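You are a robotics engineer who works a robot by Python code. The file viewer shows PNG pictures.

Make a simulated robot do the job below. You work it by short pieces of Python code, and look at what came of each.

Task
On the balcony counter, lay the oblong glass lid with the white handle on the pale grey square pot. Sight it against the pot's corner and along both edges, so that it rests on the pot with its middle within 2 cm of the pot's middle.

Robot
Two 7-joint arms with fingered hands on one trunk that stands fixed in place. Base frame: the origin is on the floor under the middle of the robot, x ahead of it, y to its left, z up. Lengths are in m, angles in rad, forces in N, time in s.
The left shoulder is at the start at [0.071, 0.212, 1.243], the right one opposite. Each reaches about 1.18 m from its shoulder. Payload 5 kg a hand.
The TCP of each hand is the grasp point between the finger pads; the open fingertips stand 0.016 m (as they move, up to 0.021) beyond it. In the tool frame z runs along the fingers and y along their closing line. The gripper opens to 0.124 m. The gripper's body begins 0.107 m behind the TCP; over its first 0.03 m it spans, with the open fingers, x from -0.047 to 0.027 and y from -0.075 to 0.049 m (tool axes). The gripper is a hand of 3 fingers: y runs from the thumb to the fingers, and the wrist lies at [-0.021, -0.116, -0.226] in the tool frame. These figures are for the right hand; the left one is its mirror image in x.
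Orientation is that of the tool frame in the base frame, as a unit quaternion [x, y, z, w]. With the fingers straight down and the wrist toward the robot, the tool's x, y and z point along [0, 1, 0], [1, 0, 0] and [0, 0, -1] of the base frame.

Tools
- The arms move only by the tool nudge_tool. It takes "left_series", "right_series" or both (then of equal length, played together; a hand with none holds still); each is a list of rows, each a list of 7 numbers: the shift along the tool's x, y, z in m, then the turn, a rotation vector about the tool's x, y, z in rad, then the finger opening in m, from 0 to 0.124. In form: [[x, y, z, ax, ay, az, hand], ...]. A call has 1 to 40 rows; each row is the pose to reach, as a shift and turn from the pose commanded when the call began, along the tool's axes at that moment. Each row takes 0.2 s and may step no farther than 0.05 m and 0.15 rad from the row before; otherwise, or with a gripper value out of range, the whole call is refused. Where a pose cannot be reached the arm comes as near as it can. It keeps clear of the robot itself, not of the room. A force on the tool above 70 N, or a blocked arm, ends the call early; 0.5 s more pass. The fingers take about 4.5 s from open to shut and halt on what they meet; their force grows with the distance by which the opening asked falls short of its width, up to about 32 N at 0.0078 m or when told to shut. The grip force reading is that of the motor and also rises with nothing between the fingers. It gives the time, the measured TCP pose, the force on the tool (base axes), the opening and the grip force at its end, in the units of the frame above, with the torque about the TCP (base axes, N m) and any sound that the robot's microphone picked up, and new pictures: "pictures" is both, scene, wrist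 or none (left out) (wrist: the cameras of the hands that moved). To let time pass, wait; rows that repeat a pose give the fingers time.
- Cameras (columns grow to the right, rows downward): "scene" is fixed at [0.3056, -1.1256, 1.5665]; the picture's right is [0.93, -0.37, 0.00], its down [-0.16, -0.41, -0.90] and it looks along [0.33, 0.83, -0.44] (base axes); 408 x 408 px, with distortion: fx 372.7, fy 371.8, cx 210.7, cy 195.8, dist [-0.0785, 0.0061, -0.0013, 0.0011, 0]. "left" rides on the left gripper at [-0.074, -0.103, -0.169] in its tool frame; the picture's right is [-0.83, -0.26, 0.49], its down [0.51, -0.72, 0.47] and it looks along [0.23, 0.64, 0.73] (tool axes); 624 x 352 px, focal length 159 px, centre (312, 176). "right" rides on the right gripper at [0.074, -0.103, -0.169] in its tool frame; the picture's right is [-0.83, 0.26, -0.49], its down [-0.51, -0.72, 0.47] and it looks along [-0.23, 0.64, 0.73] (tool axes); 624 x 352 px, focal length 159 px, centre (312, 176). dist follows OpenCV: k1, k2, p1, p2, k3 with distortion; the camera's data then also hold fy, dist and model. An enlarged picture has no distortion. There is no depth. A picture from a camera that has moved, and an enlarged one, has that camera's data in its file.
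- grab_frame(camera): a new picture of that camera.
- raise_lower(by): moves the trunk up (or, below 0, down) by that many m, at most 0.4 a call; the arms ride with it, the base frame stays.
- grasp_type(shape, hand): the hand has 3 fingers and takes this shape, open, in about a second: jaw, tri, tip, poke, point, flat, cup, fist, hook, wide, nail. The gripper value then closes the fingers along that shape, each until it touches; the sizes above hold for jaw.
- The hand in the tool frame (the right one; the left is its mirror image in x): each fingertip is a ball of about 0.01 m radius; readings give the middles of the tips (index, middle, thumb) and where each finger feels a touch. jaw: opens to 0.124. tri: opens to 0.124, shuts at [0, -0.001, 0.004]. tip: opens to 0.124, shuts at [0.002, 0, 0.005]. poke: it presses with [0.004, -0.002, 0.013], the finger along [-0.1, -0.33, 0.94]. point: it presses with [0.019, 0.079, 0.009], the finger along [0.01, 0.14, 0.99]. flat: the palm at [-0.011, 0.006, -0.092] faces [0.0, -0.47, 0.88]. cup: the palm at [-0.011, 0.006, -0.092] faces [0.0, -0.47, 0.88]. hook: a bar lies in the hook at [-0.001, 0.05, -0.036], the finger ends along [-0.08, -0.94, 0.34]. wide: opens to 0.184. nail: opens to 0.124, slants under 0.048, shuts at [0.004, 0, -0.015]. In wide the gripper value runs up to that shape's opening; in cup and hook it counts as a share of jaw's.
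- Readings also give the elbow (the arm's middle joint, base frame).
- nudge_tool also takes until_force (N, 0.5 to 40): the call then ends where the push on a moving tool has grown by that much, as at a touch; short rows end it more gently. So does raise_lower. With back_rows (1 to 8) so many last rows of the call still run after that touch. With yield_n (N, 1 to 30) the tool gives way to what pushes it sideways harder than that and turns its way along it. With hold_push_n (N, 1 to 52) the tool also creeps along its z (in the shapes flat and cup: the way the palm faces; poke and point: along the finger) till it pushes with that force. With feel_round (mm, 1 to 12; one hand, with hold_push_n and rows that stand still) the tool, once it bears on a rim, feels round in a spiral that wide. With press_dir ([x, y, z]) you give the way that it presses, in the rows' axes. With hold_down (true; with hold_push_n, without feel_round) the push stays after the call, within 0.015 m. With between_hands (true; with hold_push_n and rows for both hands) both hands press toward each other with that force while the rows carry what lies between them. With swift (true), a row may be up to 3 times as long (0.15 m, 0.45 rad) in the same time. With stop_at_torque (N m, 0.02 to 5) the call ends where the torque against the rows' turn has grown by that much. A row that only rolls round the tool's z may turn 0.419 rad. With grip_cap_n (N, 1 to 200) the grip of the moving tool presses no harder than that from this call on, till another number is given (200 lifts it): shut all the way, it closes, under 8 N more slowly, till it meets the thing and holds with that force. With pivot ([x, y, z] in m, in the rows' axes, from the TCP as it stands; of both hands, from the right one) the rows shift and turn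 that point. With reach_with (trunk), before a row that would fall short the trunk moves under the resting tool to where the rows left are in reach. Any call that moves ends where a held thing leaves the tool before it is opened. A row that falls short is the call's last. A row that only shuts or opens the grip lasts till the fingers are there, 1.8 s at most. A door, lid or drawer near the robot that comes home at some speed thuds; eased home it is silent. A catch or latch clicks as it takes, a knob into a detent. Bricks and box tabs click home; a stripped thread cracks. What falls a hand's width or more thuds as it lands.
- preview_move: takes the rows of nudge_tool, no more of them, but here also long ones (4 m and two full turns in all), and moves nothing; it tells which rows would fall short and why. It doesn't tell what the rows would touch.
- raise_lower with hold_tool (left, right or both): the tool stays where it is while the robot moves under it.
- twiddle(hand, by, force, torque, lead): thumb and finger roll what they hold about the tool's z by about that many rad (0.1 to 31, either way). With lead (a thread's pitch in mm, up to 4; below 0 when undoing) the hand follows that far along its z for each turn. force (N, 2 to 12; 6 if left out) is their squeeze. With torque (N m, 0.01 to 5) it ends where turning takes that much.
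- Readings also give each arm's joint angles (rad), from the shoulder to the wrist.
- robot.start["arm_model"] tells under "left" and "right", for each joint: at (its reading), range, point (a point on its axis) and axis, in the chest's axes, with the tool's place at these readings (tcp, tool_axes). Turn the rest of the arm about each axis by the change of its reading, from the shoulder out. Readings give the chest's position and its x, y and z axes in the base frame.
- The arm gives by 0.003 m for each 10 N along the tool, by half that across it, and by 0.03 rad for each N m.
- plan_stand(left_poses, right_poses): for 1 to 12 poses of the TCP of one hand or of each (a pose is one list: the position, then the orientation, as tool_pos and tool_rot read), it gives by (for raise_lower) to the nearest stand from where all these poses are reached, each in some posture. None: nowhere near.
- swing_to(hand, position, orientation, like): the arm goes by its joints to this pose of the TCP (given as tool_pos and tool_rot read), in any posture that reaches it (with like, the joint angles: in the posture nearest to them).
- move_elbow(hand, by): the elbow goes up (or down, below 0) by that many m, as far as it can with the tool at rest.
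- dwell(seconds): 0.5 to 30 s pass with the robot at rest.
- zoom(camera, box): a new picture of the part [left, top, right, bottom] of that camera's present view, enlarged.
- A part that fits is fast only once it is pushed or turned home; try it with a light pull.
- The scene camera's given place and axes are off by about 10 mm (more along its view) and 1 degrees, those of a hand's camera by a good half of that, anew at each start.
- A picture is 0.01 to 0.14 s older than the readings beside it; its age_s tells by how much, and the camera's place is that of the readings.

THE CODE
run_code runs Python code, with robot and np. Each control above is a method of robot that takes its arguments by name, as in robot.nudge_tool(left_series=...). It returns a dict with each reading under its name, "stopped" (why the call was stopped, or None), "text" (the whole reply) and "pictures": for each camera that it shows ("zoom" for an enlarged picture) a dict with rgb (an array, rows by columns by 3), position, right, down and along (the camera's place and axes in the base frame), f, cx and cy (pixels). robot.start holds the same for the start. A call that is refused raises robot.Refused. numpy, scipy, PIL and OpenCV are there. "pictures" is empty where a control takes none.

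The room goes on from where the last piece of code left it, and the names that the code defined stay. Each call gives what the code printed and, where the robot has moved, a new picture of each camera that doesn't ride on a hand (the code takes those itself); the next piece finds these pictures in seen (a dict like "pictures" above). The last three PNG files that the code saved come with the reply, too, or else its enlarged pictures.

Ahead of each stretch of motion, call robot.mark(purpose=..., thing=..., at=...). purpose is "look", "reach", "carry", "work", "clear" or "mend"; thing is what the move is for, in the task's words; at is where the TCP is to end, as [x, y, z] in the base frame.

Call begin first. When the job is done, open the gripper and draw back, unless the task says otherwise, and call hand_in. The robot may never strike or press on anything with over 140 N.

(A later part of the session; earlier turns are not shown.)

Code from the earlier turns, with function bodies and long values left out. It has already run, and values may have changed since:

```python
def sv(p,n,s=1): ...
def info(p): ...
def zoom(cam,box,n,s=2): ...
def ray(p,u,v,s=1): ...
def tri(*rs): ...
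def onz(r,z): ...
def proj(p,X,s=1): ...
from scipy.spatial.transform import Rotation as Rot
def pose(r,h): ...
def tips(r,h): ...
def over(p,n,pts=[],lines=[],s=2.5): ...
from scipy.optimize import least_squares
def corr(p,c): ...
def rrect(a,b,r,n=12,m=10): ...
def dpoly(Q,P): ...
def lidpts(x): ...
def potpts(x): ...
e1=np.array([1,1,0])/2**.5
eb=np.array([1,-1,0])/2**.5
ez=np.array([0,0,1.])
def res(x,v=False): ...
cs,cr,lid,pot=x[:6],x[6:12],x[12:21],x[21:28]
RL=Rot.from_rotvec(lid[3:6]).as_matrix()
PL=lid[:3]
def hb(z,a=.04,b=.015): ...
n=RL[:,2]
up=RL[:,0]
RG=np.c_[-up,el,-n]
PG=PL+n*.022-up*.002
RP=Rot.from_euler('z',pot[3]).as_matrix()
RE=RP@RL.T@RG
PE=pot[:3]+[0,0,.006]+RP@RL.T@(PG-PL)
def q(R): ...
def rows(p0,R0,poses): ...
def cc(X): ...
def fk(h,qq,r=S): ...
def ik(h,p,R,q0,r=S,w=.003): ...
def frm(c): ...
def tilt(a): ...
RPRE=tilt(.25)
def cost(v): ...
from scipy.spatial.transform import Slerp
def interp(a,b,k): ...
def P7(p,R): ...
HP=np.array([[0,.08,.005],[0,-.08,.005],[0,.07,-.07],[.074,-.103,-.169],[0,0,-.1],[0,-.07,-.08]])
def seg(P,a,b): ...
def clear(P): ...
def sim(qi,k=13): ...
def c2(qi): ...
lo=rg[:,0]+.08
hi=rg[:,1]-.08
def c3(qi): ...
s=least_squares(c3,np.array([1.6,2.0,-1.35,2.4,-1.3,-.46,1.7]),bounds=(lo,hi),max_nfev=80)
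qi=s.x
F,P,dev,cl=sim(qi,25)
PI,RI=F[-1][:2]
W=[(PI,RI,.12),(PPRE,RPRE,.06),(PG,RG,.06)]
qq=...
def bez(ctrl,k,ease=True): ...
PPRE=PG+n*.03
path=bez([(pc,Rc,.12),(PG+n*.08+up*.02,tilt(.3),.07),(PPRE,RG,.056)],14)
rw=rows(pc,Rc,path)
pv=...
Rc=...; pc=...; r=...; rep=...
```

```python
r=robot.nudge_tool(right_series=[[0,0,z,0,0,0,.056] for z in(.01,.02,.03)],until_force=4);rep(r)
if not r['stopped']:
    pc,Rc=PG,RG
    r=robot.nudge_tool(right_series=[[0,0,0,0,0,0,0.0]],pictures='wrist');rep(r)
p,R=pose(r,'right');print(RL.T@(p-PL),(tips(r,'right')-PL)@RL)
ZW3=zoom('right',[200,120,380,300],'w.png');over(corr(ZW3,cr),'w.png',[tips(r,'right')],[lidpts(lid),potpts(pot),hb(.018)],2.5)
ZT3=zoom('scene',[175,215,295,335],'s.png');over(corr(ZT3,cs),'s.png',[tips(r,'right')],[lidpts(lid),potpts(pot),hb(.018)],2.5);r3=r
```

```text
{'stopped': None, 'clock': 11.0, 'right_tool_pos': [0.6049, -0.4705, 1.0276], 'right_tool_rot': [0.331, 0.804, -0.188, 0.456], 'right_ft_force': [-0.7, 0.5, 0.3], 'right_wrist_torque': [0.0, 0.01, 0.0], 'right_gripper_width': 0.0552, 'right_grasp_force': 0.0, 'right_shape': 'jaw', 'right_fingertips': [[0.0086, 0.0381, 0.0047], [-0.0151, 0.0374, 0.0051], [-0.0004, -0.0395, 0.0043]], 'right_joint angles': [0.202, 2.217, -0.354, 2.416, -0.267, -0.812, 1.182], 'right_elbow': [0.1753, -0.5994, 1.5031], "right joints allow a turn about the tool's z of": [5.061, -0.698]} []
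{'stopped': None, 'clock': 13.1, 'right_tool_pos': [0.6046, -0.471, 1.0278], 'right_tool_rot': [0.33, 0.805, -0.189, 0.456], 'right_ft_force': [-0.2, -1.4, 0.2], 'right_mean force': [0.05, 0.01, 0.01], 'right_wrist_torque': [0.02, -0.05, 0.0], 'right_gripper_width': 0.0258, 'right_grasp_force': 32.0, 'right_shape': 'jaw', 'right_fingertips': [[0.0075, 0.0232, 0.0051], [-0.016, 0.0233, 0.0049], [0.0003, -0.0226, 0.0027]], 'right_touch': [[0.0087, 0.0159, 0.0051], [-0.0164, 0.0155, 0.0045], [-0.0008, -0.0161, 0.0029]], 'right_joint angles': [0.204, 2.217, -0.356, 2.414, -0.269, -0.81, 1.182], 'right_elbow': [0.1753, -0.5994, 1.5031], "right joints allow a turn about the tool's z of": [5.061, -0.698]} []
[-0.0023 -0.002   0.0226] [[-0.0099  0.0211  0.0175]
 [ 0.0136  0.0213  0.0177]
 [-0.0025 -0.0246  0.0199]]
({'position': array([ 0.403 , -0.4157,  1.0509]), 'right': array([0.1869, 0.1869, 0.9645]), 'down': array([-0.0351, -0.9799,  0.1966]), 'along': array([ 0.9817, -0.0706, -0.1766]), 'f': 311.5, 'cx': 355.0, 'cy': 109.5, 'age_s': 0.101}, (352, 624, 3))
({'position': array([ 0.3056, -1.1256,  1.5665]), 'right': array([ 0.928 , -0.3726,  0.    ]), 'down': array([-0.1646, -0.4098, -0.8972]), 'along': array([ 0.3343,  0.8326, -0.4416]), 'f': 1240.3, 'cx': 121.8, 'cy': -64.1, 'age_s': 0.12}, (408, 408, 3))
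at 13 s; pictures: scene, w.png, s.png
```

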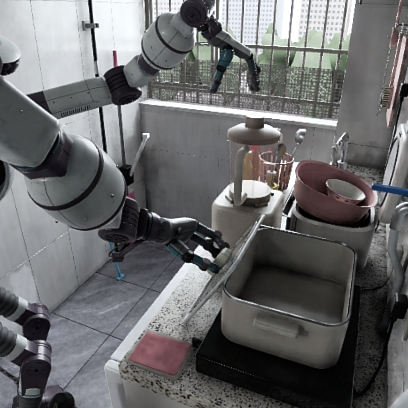

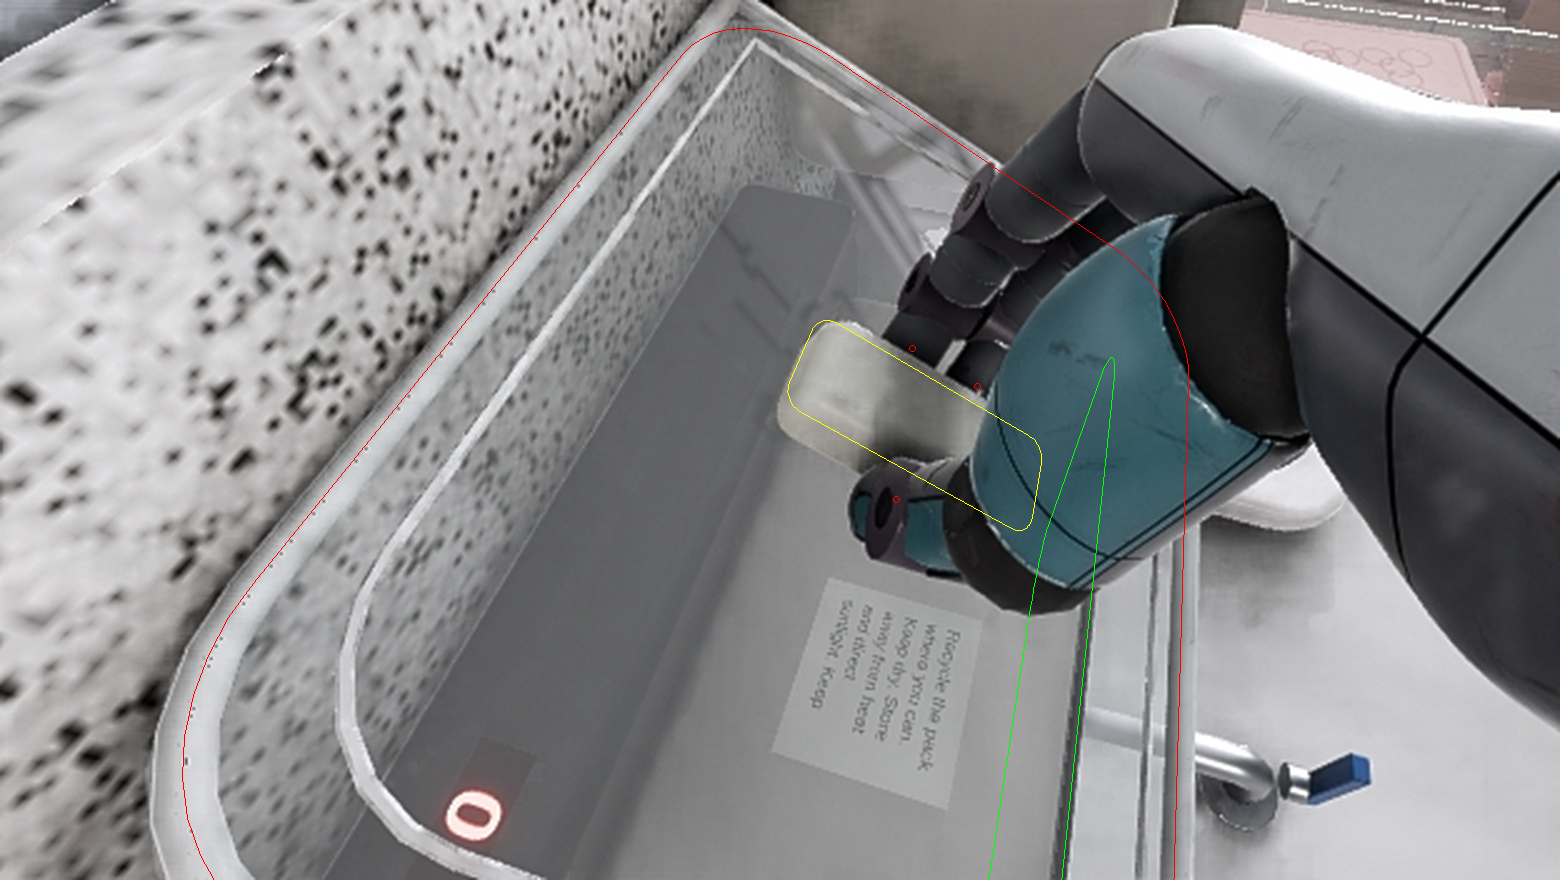

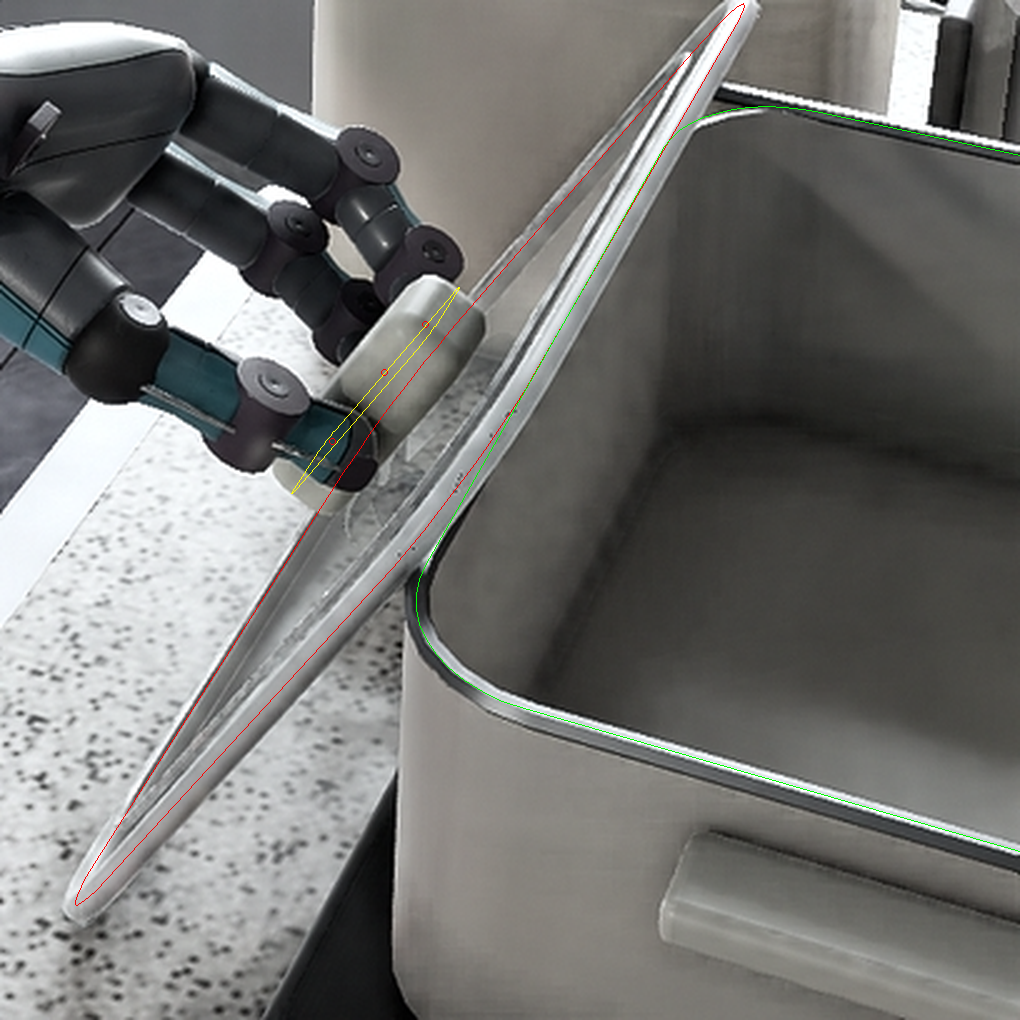

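```python
pm,Rm=pose(r3,'right');TL=Rm.T@(PL-pm);RTL=Rm.T@RL
def dense(P,k=12): return np.concatenate([np.linspace(a,b,k,endpoint=False) for a,b in zip(P,P[1:])])
LP=np.r_[dense(rrect(.12,.14,.044)),[[-.12,.14,0]]];PP=np.r_[dense(potpts(pot)),[pot[:3]+RP@[-.12,.14,0]]]
def lidclear(p,R):
    c=p+R@TL;M=R@RTL;X=c+LP@M.T
    dp=np.linalg.norm(np.maximum(np.abs((PP-c)@M)-[.12,.14,.005],0),axis=1).min()
    return np.round([dp,X[:,2].min()-.919,*clear(X)[:2]],3)
RE=RP@RTL.T;PE=pot[:3]+[0,0,.006]-RE@TL
PH=PE+[0,0,.025]
ctrl=[(PG,RG,0),(frm([.085,.745,1.08]),RG,0),(frm([.03,.755,1.13]),tilt(.3),0),(frm([.055,.80,1.19]),tilt(.95),0),(PH+[0,0,.05]-eb*.01,RE,0),(PH,RE,0)]
path=bez(ctrl,24)
for p,R,w in path: print(cc(p),round(Rot.from_matrix(R@RG.T).magnitude(),2),lidclear(p,R))
print(robot.preview_move(right_series=rows(pc,Rc,path+[(PE,RE,0)]))['text'])
```

```text
[0.0954 0.7599 1.0324] 0.0 [0.001 0.    0.046 0.024]
[0.0934 0.7583 1.0387] 0.01 [0.005 0.007 0.042 0.025]
[0.0906 0.7568 1.0464] 0.02 [0.01  0.015 0.038 0.028]
[0.0868 0.7557 1.0554] 0.03 [0.014 0.025 0.035 0.032]
[0.0822 0.7553 1.0656] 0.06 [0.018 0.036 0.032 0.037]
[0.0771 0.7561 1.0767] 0.11 [0.022 0.049 0.031 0.042]
[0.0718 0.7583 1.0885] 0.16 [0.025 0.064 0.031 0.047]
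[0.0667 0.7623 1.1009] 0.23 [0.028 0.081 0.032 0.052]
[0.0622 0.7685 1.1133] 0.31 [0.03  0.099 0.033 0.057]
[0.0586 0.7771 1.1255] 0.4 [0.033 0.118 0.035 0.06 ]
[0.056  0.7881 1.137 ] 0.49 [0.035 0.137 0.035 0.063]
[0.0546 0.8014 1.1474] 0.59 [0.038 0.157 0.036 0.064]
[0.0542 0.8168 1.1563] 0.68 [0.041 0.175 0.037 0.065]
[0.0547 0.8338 1.1633] 0.76 [0.045 0.19  0.037 0.065]
[0.0557 0.8517 1.1681] 0.84 [0.047 0.203 0.038 0.064]
[0.0571 0.8696 1.1707] 0.9 [0.05  0.213 0.034 0.062]
[0.0585 0.8868 1.171 ] 0.95 [0.051 0.219 0.035 0.061]
[0.0598 0.9024 1.1692] 0.98 [0.051 0.221 0.039 0.062]
[0.0609 0.9157 1.1657] 1.01 [0.049 0.221 0.046 0.064]
[0.0617 0.9263 1.1609] 1.02 [0.045 0.218 0.053 0.066]
[0.0622 0.9341 1.1554] 1.03 [0.041 0.213 0.059 0.068]
[0.0625 0.9391 1.1496] 1.04 [0.035 0.208 0.063 0.07 ]
[0.0626 0.942  1.1443] 1.04 [0.03  0.203 0.065 0.071]
[0.0626 0.9433 1.14  ] 1.04 [0.026 0.198 0.066 0.071]
every row is in reach
right fingertips at the last pose, as now bent (base frame): [[0.721, -0.6, 1.11], [0.739, -0.617, 1.11], [0.695, -0.639, 1.112]]
at 13 s; pictures: scene
```

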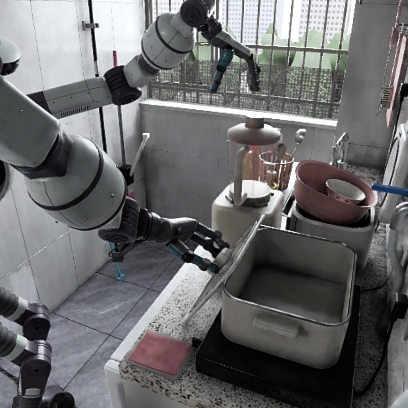

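```python
robot.mark(purpose='carry',thing='oblong glass lid with the white handle',at=PE.round(4).tolist())
r=robot.nudge_tool(right_series=rows(pc,Rc,path),pictures='wrist');rep(r);r4=r
pc,Rc=path[-1][:2]
p,R=pose(r,'right');print(p-pc,Rot.from_matrix(Rc.T@R).as_rotvec())
lid4=np.r_[p+R@TL,Rot.from_matrix(R@RTL).as_rotvec(),lid[6:]]
ZW4=zoom('right',[170,100,422,352],'w.png');over(corr(ZW4,cr),'w.png',[tips(r,'right')],[lidpts(lid4),potpts(pot)],2.5)
ZT4=zoom('scene',[210,190,370,350],'s0.png',3);over(corr(ZT4,cs),'s.png',[tips(r,'right')],[lidpts(lid4),potpts(pot)],3)
```

```text
{'stopped': None, 'clock': 18.7, 'right_tool_pos': [0.7113, -0.6223, 1.1385], 'right_tool_rot': [0.379, 0.925, 0.0, 0.001], 'right_ft_force': [0.4, 0.5, -5.0], 'right_wrist_torque': [0.0, -0.01, -0.02], 'right_gripper_width': 0.0244, 'right_grasp_force': 32.2, 'right_shape': 'jaw', 'right_fingertips': [[0.0092, 0.0223, 0.0052], [-0.0145, 0.0223, 0.0052], [0.0003, -0.0226, 0.0027]], 'right_touch': [[0.0091, 0.0161, 0.0047], [-0.0149, 0.0164, 0.0046], [0.0003, -0.0159, 0.0034]], 'right_joint angles': [-0.021, 2.304, -0.129, 1.302, 0.009, 0.984, 1.7], 'right_elbow': [0.254, -0.5708, 1.5053], "right joints allow a turn about the tool's z of": [0.873, -5.411]} []
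[ 0.      0.0004 -0.0015] [-0.     -0.005   0.0017]
({'position': array([ 0.5848, -0.6449,  1.3073]), 'right': array([ 0.7753, -0.3934,  0.494 ]), 'down': array([-0.1424, -0.871 , -0.4702]), 'along': array([ 0.6152,  0.2942, -0.7314]), 'f': 222.5, 'cx': 334.3, 'cy': 106.2, 'age_s': 0.106}, (352, 624, 3))
({'position': array([ 0.3056, -1.1256,  1.5665]), 'right': array([ 0.928 , -0.3726,  0.    ]), 'down': array([-0.1646, -0.4098, -0.8972]), 'along': array([ 0.3343,  0.8326, -0.4416]), 'f': 920.7, 'cx': 2.5, 'cy': 14.2, 'age_s': 0.125}, (408, 408, 3))
at 19 s; pictures: scene, w.png, s0.png, s.png
```

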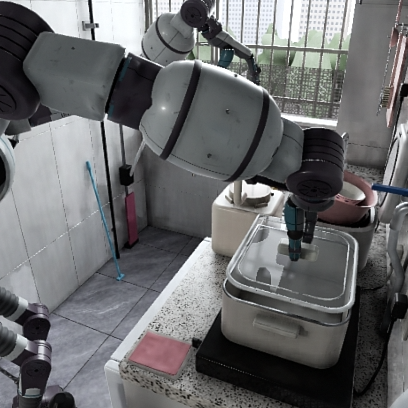

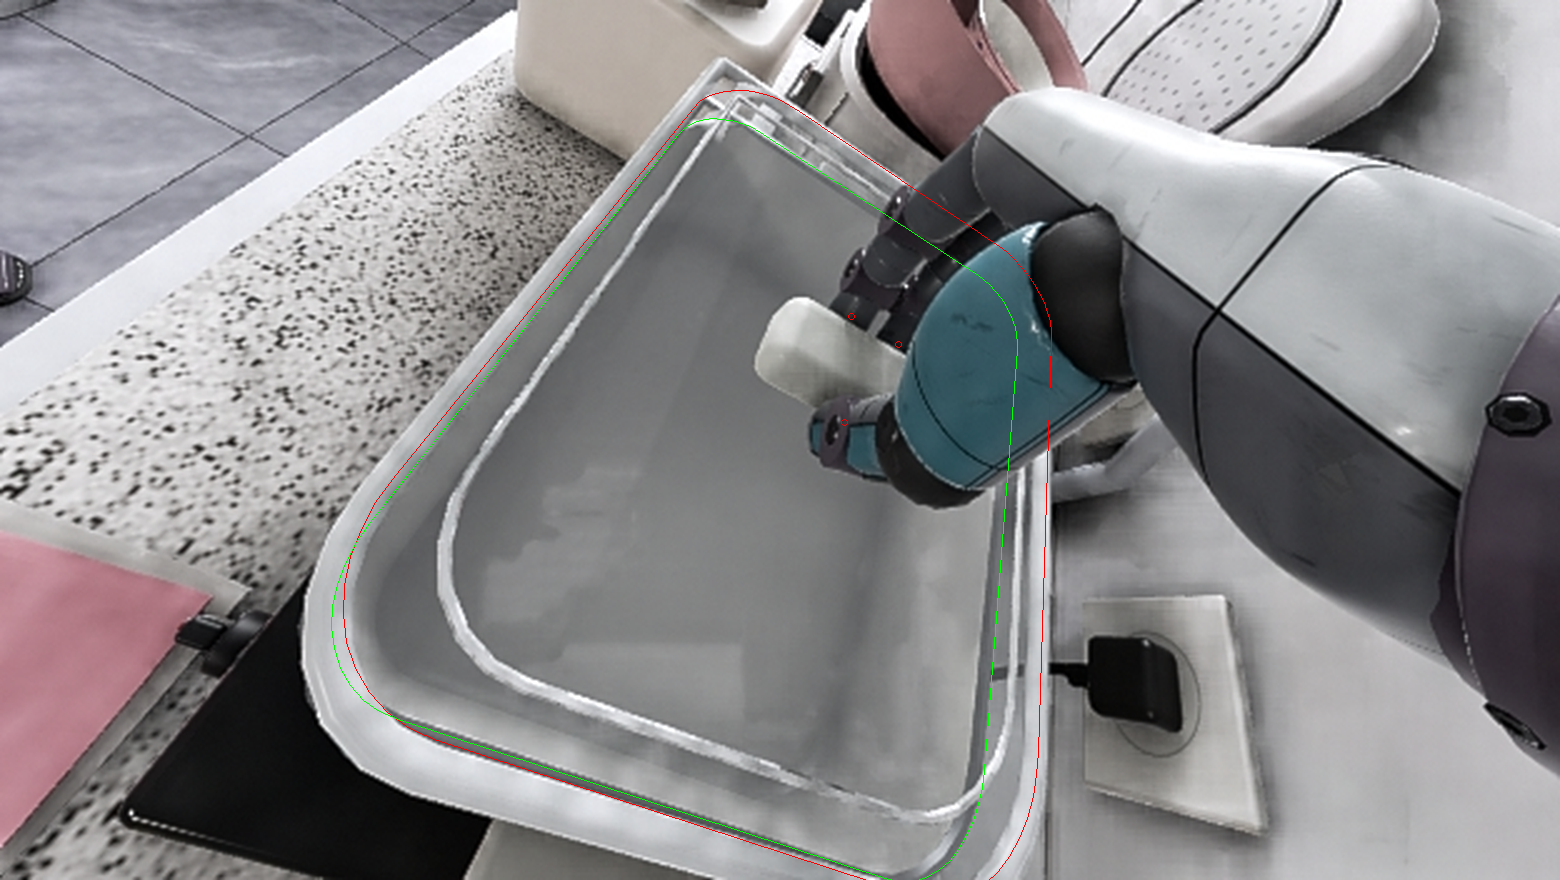

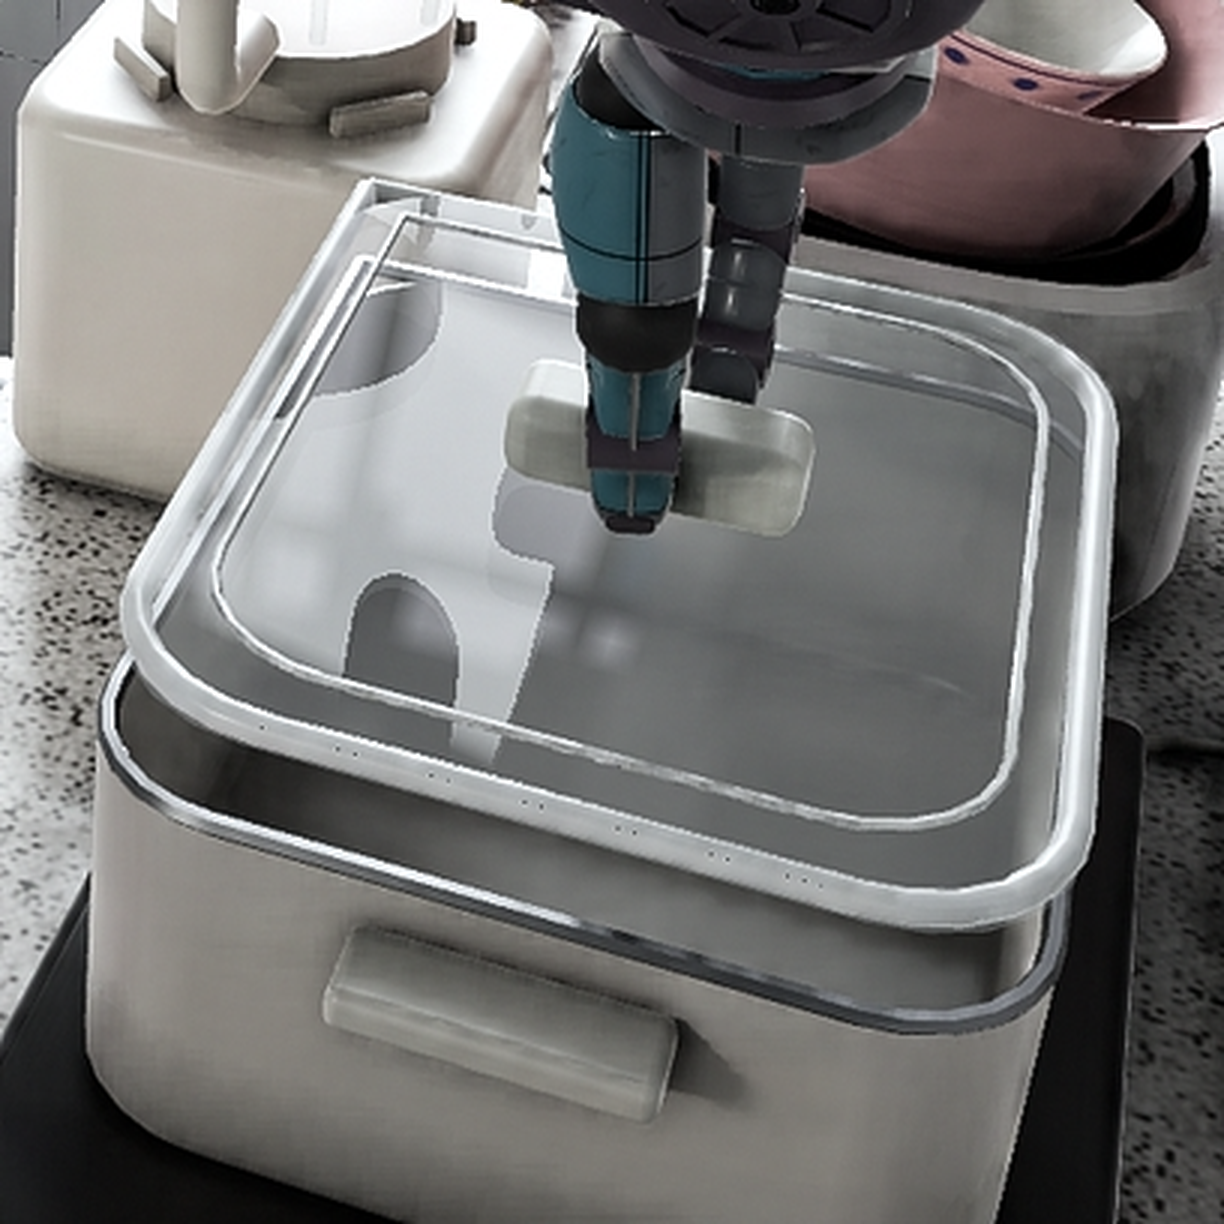

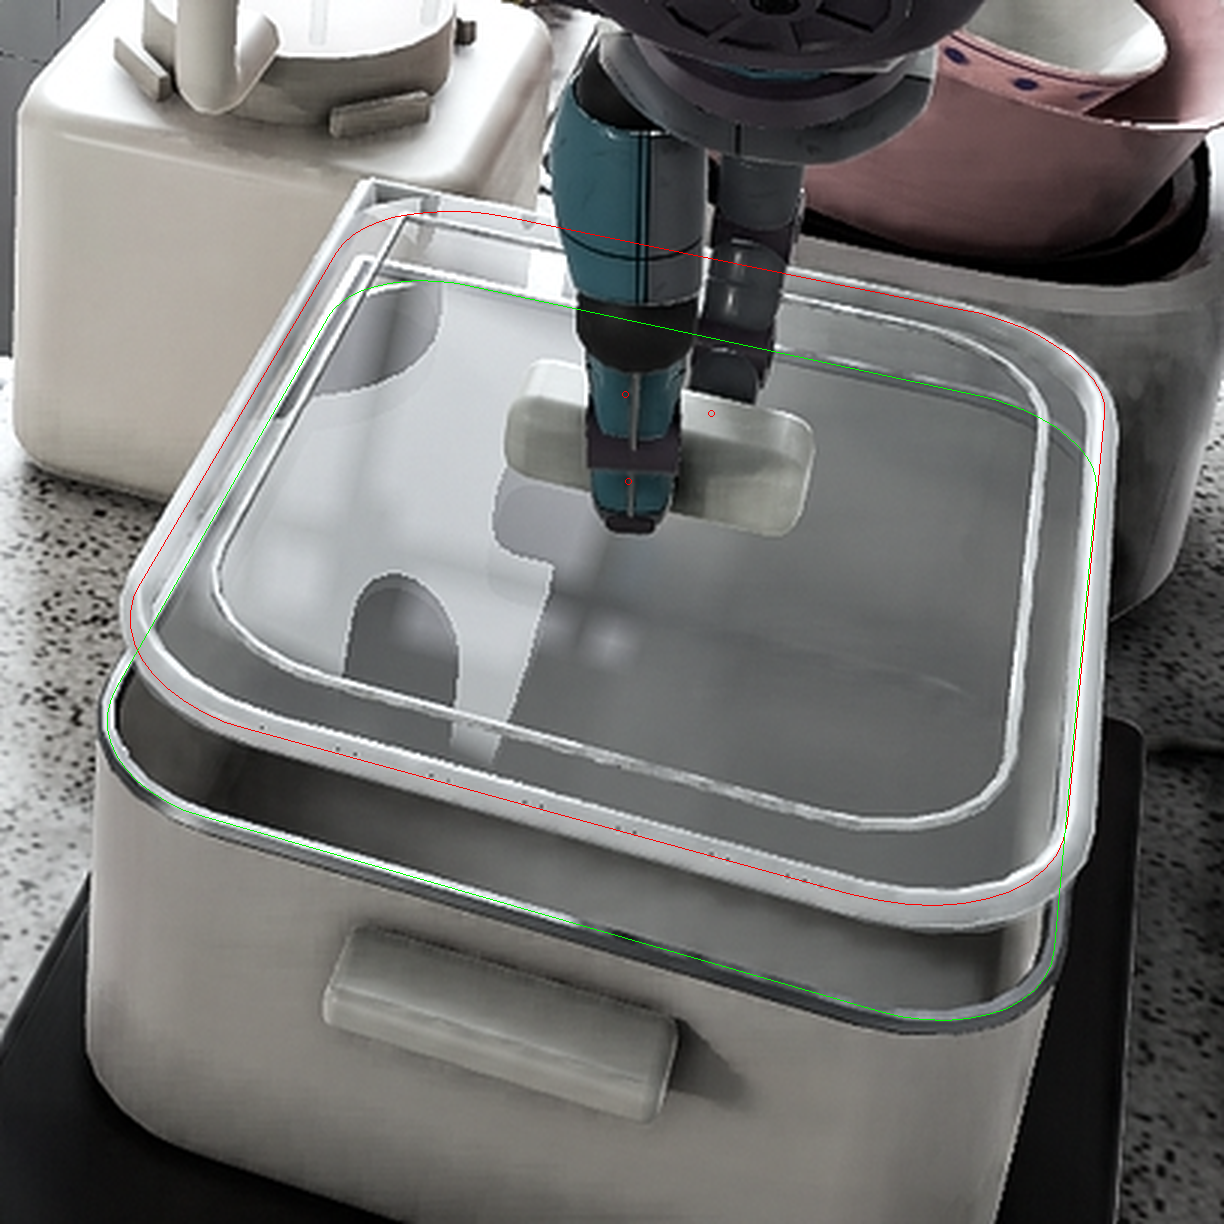

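```python
ZK=zoom('right',[270,85,320,125],'k.png',2)
A=corr(ZT4,cs);B=corr(ZW4,cr)
lS=[(300,300),(225,435),(150,560),(135,625),(175,692),(260,730),(440,777),(630,828),(800,878),(940,907),(1040,885),(1075,820),(1088,620),(1100,430),(1060,350),(980,310),(850,279),(500,212)]
lW=[(660,145),(550,278),(420,435),(345,540),(325,640),(365,730),(470,778),(620,822),(760,860),(1025,810),(1042,650),(1046,500),(880,165),(790,107)]
def f(v):
    L=lidpts(np.r_[lid4[:3]+v[:3],(Rot.from_rotvec(v[3:6])*Rot.from_rotvec(lid4[3:6])).as_rotvec(),lid[6:]+v[6:]])
    return np.r_[dpoly(lS,proj(A,L,3))/3,dpoly(lW,proj(B,L,2.5))/5,v[6:]/.002]
s=least_squares(f,np.zeros(9),x_scale=.01);print(s.x,s.fun.round(1))
print('lid-pot',cc(lid4[:3]+s.x[:3]-pot[:3]),(Rot.from_rotvec(s.x[3:6])*Rot.from_rotvec(lid4[3:6])*Rot.from_matrix(RP).inv()).as_rotvec())
a=tri(ray(A,368,186,3),ray(B,724,64,2.5));b=tri(ray(A,362,260,3),ray(B,707,98,2.5));print(a,b,cc(a[0]-b[0]))
```

```text
({'position': array([ 0.5848, -0.6449,  1.3073]), 'right': array([ 0.7753, -0.3934,  0.494 ]), 'down': array([-0.1424, -0.871 , -0.4702]), 'along': array([ 0.6152,  0.2942, -0.7314]), 'f': 1402.0, 'cx': 461.6, 'cy': 800.8, 'age_s': 0.106}, (352, 624, 3))
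[-0.001  -0.0009  0.0024  0.0088  0.0171  0.015   0.0002  0.0012 -0.0009] [-0.5 -1.1 -0.1 -1.5  0.6  0.4 -0.5 -1.  -0.1 -0.1  0.5  0.1  0.3  0.3
 -0.3  0.5  1.4 -0.7 -0.4  0.4  1.3  1.3  0.9  0.4  0.1  0.2 -0.2 -2.4
 -0.6 -0.2 -0.3 -1.   0.1  0.6 -0.5]
lid-pot [-0.0011 -0.0002  0.0319] [0.0053 0.0135 0.0134]
(array([ 0.7202, -0.4537,  1.1227]), [0.0008, 0.0008]) (array([ 0.7248, -0.4465,  1.0898]), [0.0008, 0.0008]) [-0.0083  0.0018  0.0329]
at 19 s; pictures: k.png
```

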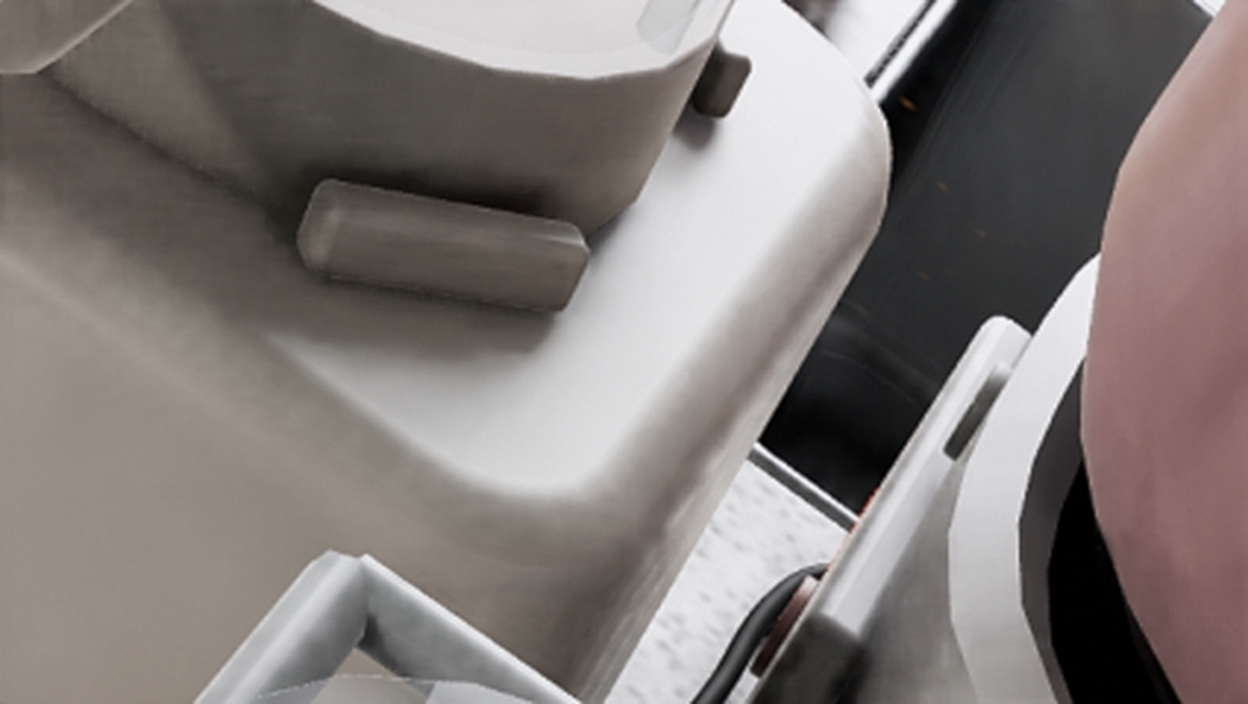

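```python
Rn=Rot.from_rotvec(-.7*np.array([.0053,.0135,.0134])).as_matrix()@Rc;pn=pc+e1*.002
path=[(pn-ez*d,Rn,0) for d in(.005,.01,.015,.019,.022,.024,.026,.028,.030,.032,.034)]
r=robot.nudge_tool(right_series=rows(pc,Rc,path),until_force=4.5,pictures='wrist');rep(r);r5=r
p,R=pose(r,'right');print(p-pn)
lid5=np.r_[p+R@TL,Rot.from_matrix(R@RTL).as_rotvec(),lid[6:]]
ZW5=zoom('right',[170,100,422,352],'w.png',2.5)
ZT5=zoom('scene',[210,190,370,350],'s0.png',3)
```

```text
{'stopped': "stopped in row 11 (right hand): the force on the tool changed by as much as was asked; the commanded pose now lies on the row's line, as far along as the tool got", 'clock': 21.6, 'right_tool_pos': [0.7131, -0.622, 1.1102], 'right_tool_rot': [0.383, 0.924, 0.0, 0.005], 'right_ft_force': [0.8, -0.5, -5.1], 'right_wrist_torque': [-0.01, 0.01, 0.01], 'right_gripper_width': 0.0244, 'right_grasp_force': 32.4, 'right_shape': 'jaw', 'right_fingertips': [[0.0065, 0.0228, 0.0049], [-0.0157, 0.0233, 0.0045], [0.0003, -0.0226, 0.0027]], 'right_touch': [[0.0079, 0.0156, 0.0032], [-0.016, 0.0166, 0.0051], [0.0005, -0.0156, 0.0025]], 'right_joint angles': [-0.045, 2.285, -0.122, 1.326, 0.009, 0.93, 1.682], 'right_elbow': [0.2533, -0.5749, 1.4956], "right joints allow a turn about the tool's z of": [0.873, -5.411]} ["stopped in row 11 (right hand): the force on the tool changed by as much as was asked; the commanded pose now lies on the row's line, as far along as the tool got"]
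[ 0.0004 -0.0007 -0.0298]
({'position': array([ 0.586 , -0.6427,  1.2797]), 'right': array([ 0.7681, -0.399 ,  0.5008]), 'down': array([-0.147 , -0.8711, -0.4686]), 'along': array([ 0.6232,  0.2863, -0.7277]), 'f': 222.5, 'cx': 334.3, 'cy': 106.2, 'age_s': 0.107}, (352, 624, 3))
({'position': array([ 0.3056, -1.1256,  1.5665]), 'right': array([ 0.928 , -0.3726,  0.    ]), 'down': array([-0.1646, -0.4098, -0.8972]), 'along': array([ 0.3343,  0.8326, -0.4416]), 'f': 920.7, 'cx': 2.5, 'cy': 14.2, 'age_s': 0.126}, (408, 408, 3))
at 22 s; pictures: scene, w.png, s0.png
```

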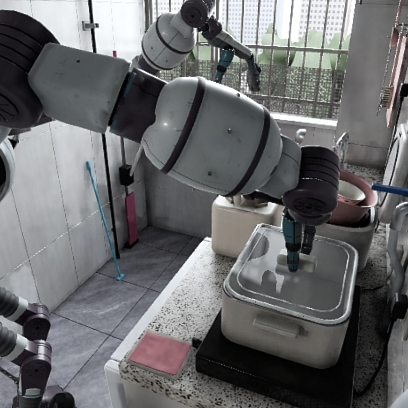

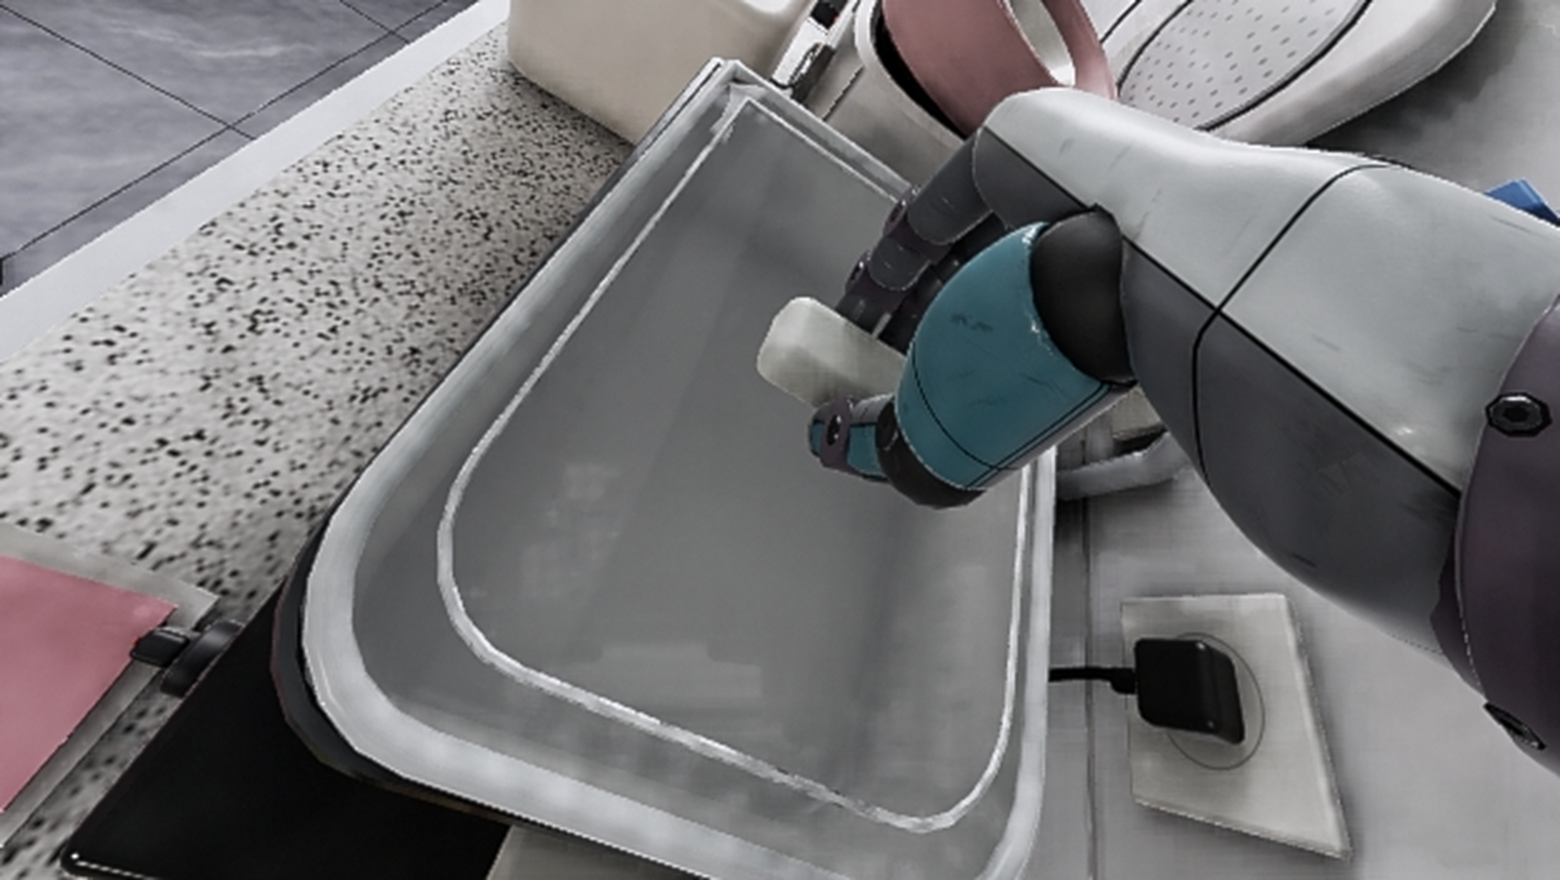

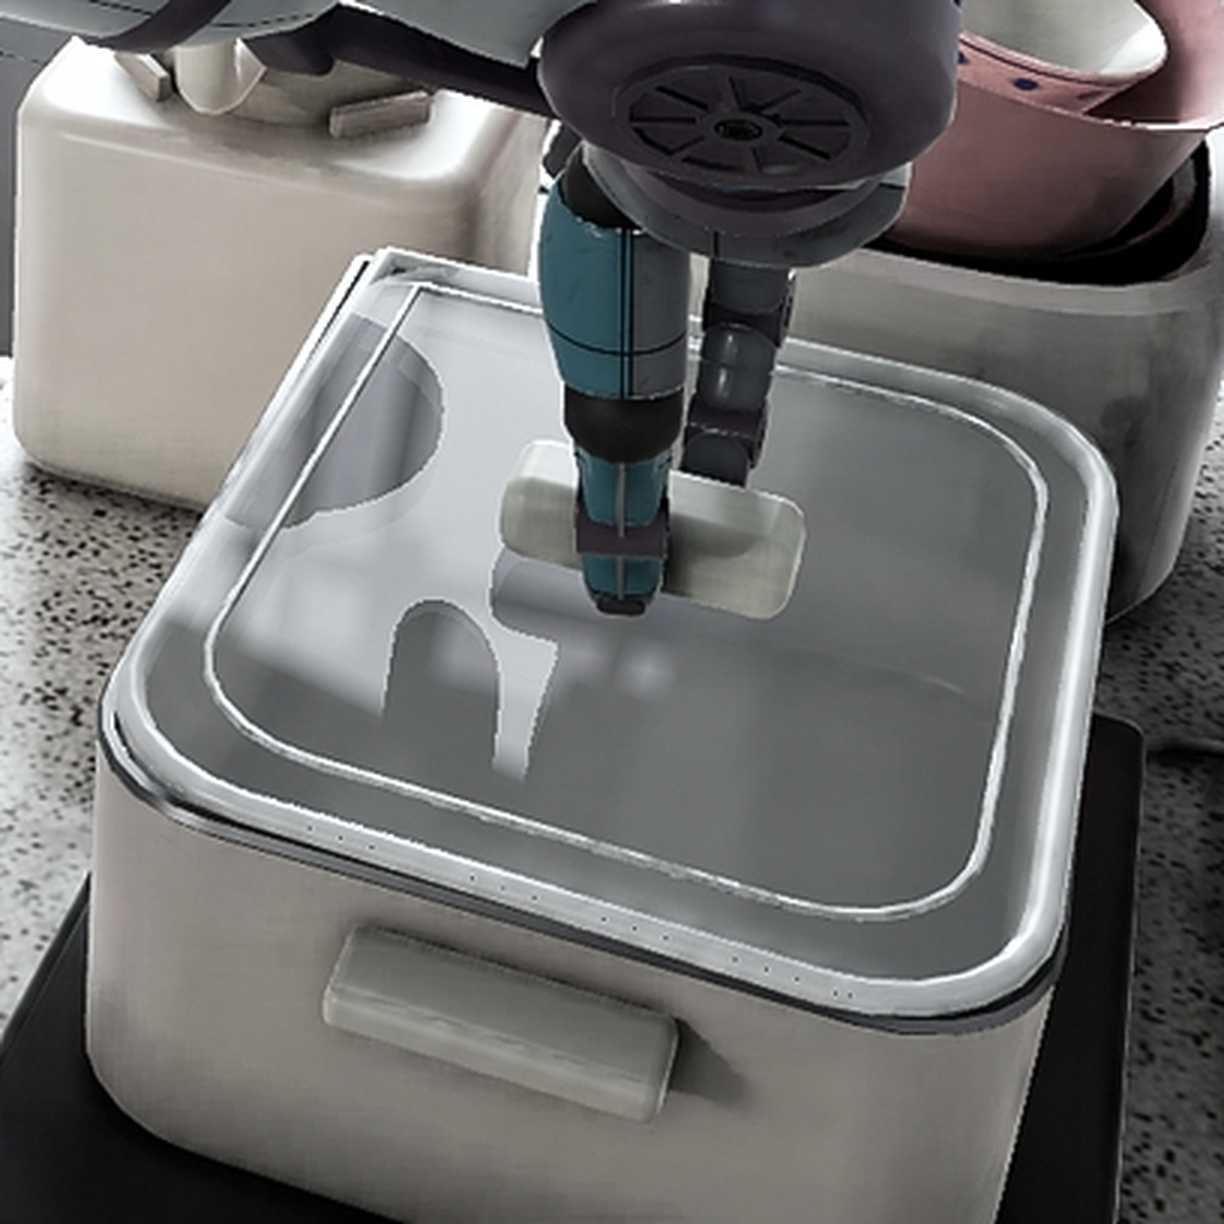

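```python
p,R=pose(r5,'right')
Rn=Rot.from_euler('z',.008).as_matrix()@R
r=robot.nudge_tool(right_series=rows(p,R,[(p-eb*.0012-ez*.0008,Rn,0),(p-eb*.0012-ez*.0025,Rn,0)]));rep(r);r6=r
ZT6=zoom('scene',[210,190,370,350],'s0.png',3)
```

```text
{'stopped': None, 'clock': 22.4, 'right_tool_pos': [0.711, -0.6198, 1.1109], 'right_tool_rot': [0.379, 0.925, 0.0, 0.005], 'right_ft_force': [-0.3, -0.6, 2.6], 'right_wrist_torque': [0.01, 0.01, -0.09], 'right_gripper_width': 0.0248, 'right_grasp_force': 32.2, 'right_shape': 'jaw', 'right_fingertips': [[0.0077, 0.0213, 0.0051], [-0.0152, 0.0228, 0.0047], [0.0003, -0.0226, 0.0027]], 'right_touch': [[0.0082, 0.016, 0.0043], [-0.015, 0.0164, 0.005], [0.0009, -0.0167, 0.0029]], 'right_joint angles': [-0.045, 2.283, -0.12, 1.328, 0.009, 0.934, 1.677], 'right_elbow': [0.257, -0.5783, 1.4927], "right joints allow a turn about the tool's z of": [0.873, -5.411]} []
({'position': array([ 0.3056, -1.1256,  1.5665]), 'right': array([ 0.928 , -0.3726,  0.    ]), 'down': array([-0.1646, -0.4098, -0.8972]), 'along': array([ 0.3343,  0.8326, -0.4416]), 'f': 920.7, 'cx': 2.5, 'cy': 14.2, 'age_s': 0.101}, (408, 408, 3))
at 22 s; pictures: scene, s0.png
```

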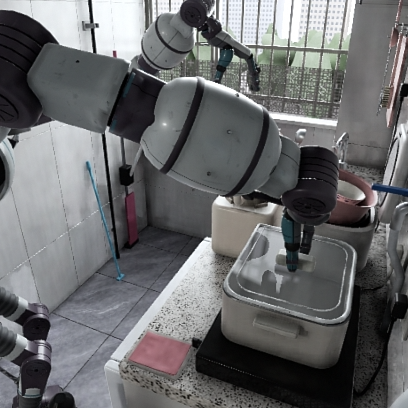

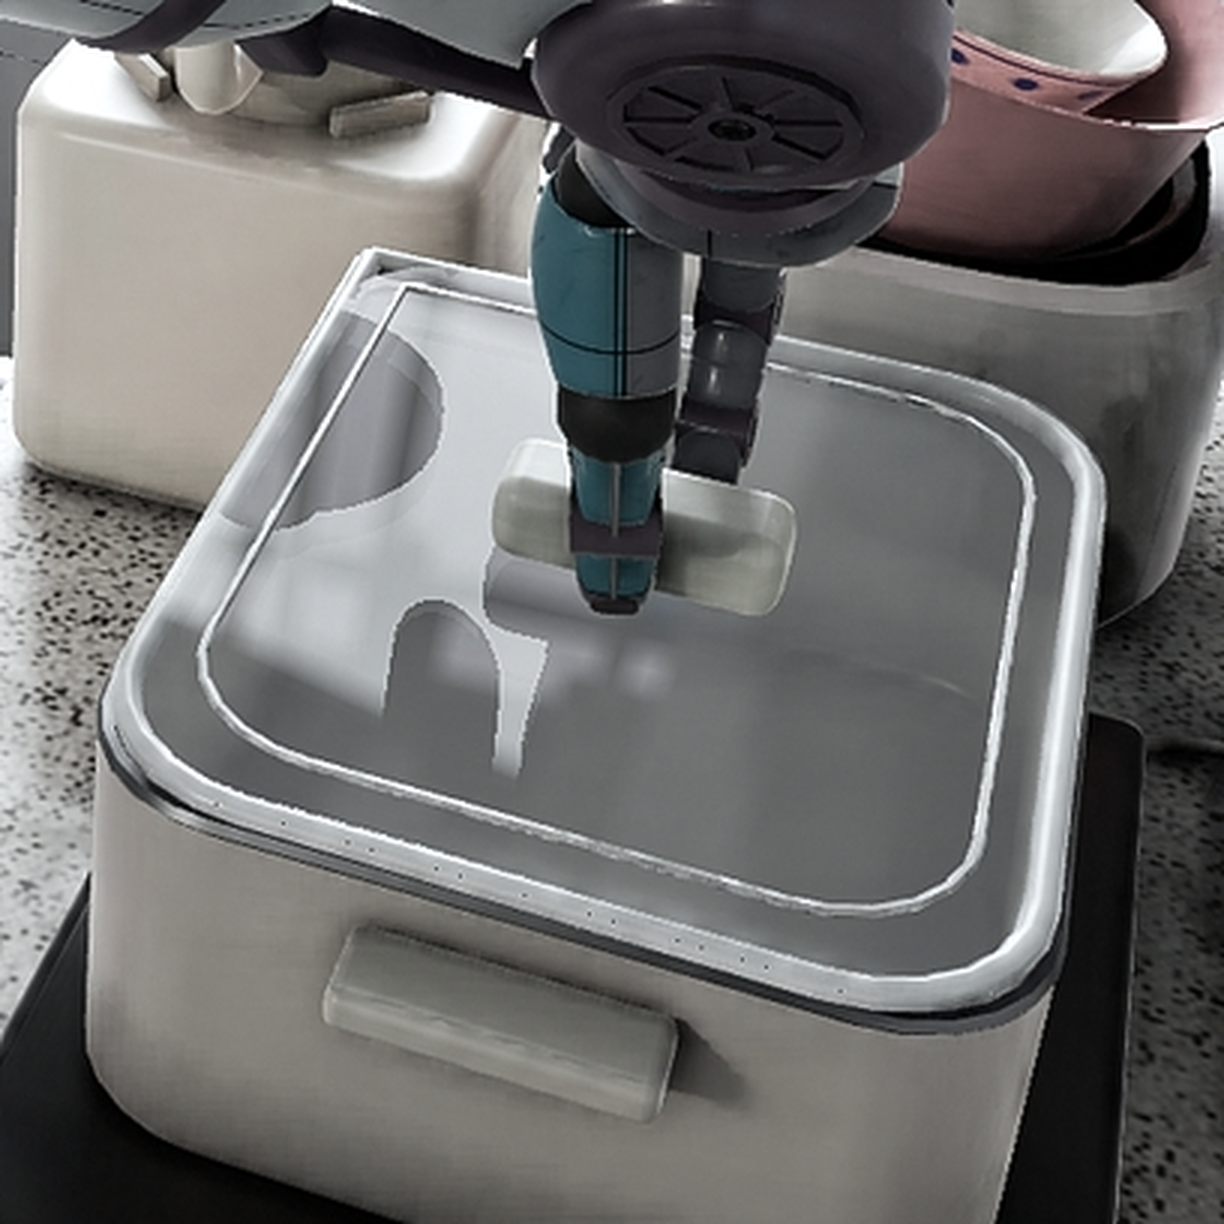

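```python
p,R=pose(r6,'right');pend=p+ez*.15-eb*.07-e1*.04
path=[(p,R,.052)]+bez([(p,R,.052),(p+ez*.09,R,.075),(pend,R,.1)],9)
rw=rows(p,R,path);pv=robot.preview_move(right_series=rw);print(pv['text'])
if 'short' not in pv['text']:
    robot.mark(purpose='clear',thing='oblong glass lid with the white handle',at=pend.round(4).tolist())
    r=robot.nudge_tool(right_series=rw,pictures='wrist');rep(r)
    ZW7=zoom('right',[200,130,422,352],'w.png',2.5);over(corr(ZW7,cr),'w.png',[pot[:3]+ez*.032],[potpts(pot)],2.5)
    ZT7=zoom('scene',[210,205,370,365],'s0.png',2.5);over(corr(ZT7,cs),'s.png',[pot[:3]+ez*.032],[potpts(pot)],2.5)
```

```text
every row is in reach
right fingertips at the last pose, as now bent (base frame): [[0.644, -0.578, 1.253], [0.661, -0.594, 1.253], [0.618, -0.616, 1.255]]
{'stopped': None, 'clock': 26.9, 'right_tool_pos': [0.6341, -0.6003, 1.2571], 'right_tool_rot': [0.378, 0.926, 0.0, 0.004], 'right_ft_force': [-0.2, 0.0, 0.1], 'right_wrist_torque': [0.02, 0.01, 0.02], 'right_gripper_width': 0.1005, 'right_grasp_force': 0.0, 'right_shape': 'jaw', 'right_fingertips': [[0.0078, 0.0591, 0.0059], [-0.0156, 0.0587, 0.0051], [0.0003, -0.0601, 0.0046]], 'right_joint angles': [0.326, 2.344, -0.255, 1.461, -0.091, 1.065, 1.838], 'right_elbow': [0.1505, -0.5612, 1.5621], "right joints allow a turn about the tool's z of": [0.873, -5.411]} []
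({'position': array([ 0.508 , -0.6233,  1.4265]), 'right': array([ 0.7706, -0.395 ,  0.5001]), 'down': array([-0.1406, -0.8708, -0.4711]), 'along': array([ 0.6216,  0.2928, -0.7266]), 'f': 252.6, 'cx': 313.6, 'cy': 72.9, 'age_s': 0.129}, (352, 624, 3))
({'position': array([ 0.3056, -1.1256,  1.5665]), 'right': array([ 0.928 , -0.3726,  0.    ]), 'down': array([-0.1646, -0.4098, -0.8972]), 'along': array([ 0.3343,  0.8326, -0.4416]), 'f': 915.3, 'cx': 3.1, 'cy': -22.8, 'age_s': 0.115}, (408, 408, 3))
at 27 s; pictures: scene, w.png, s0.png, s.png
```

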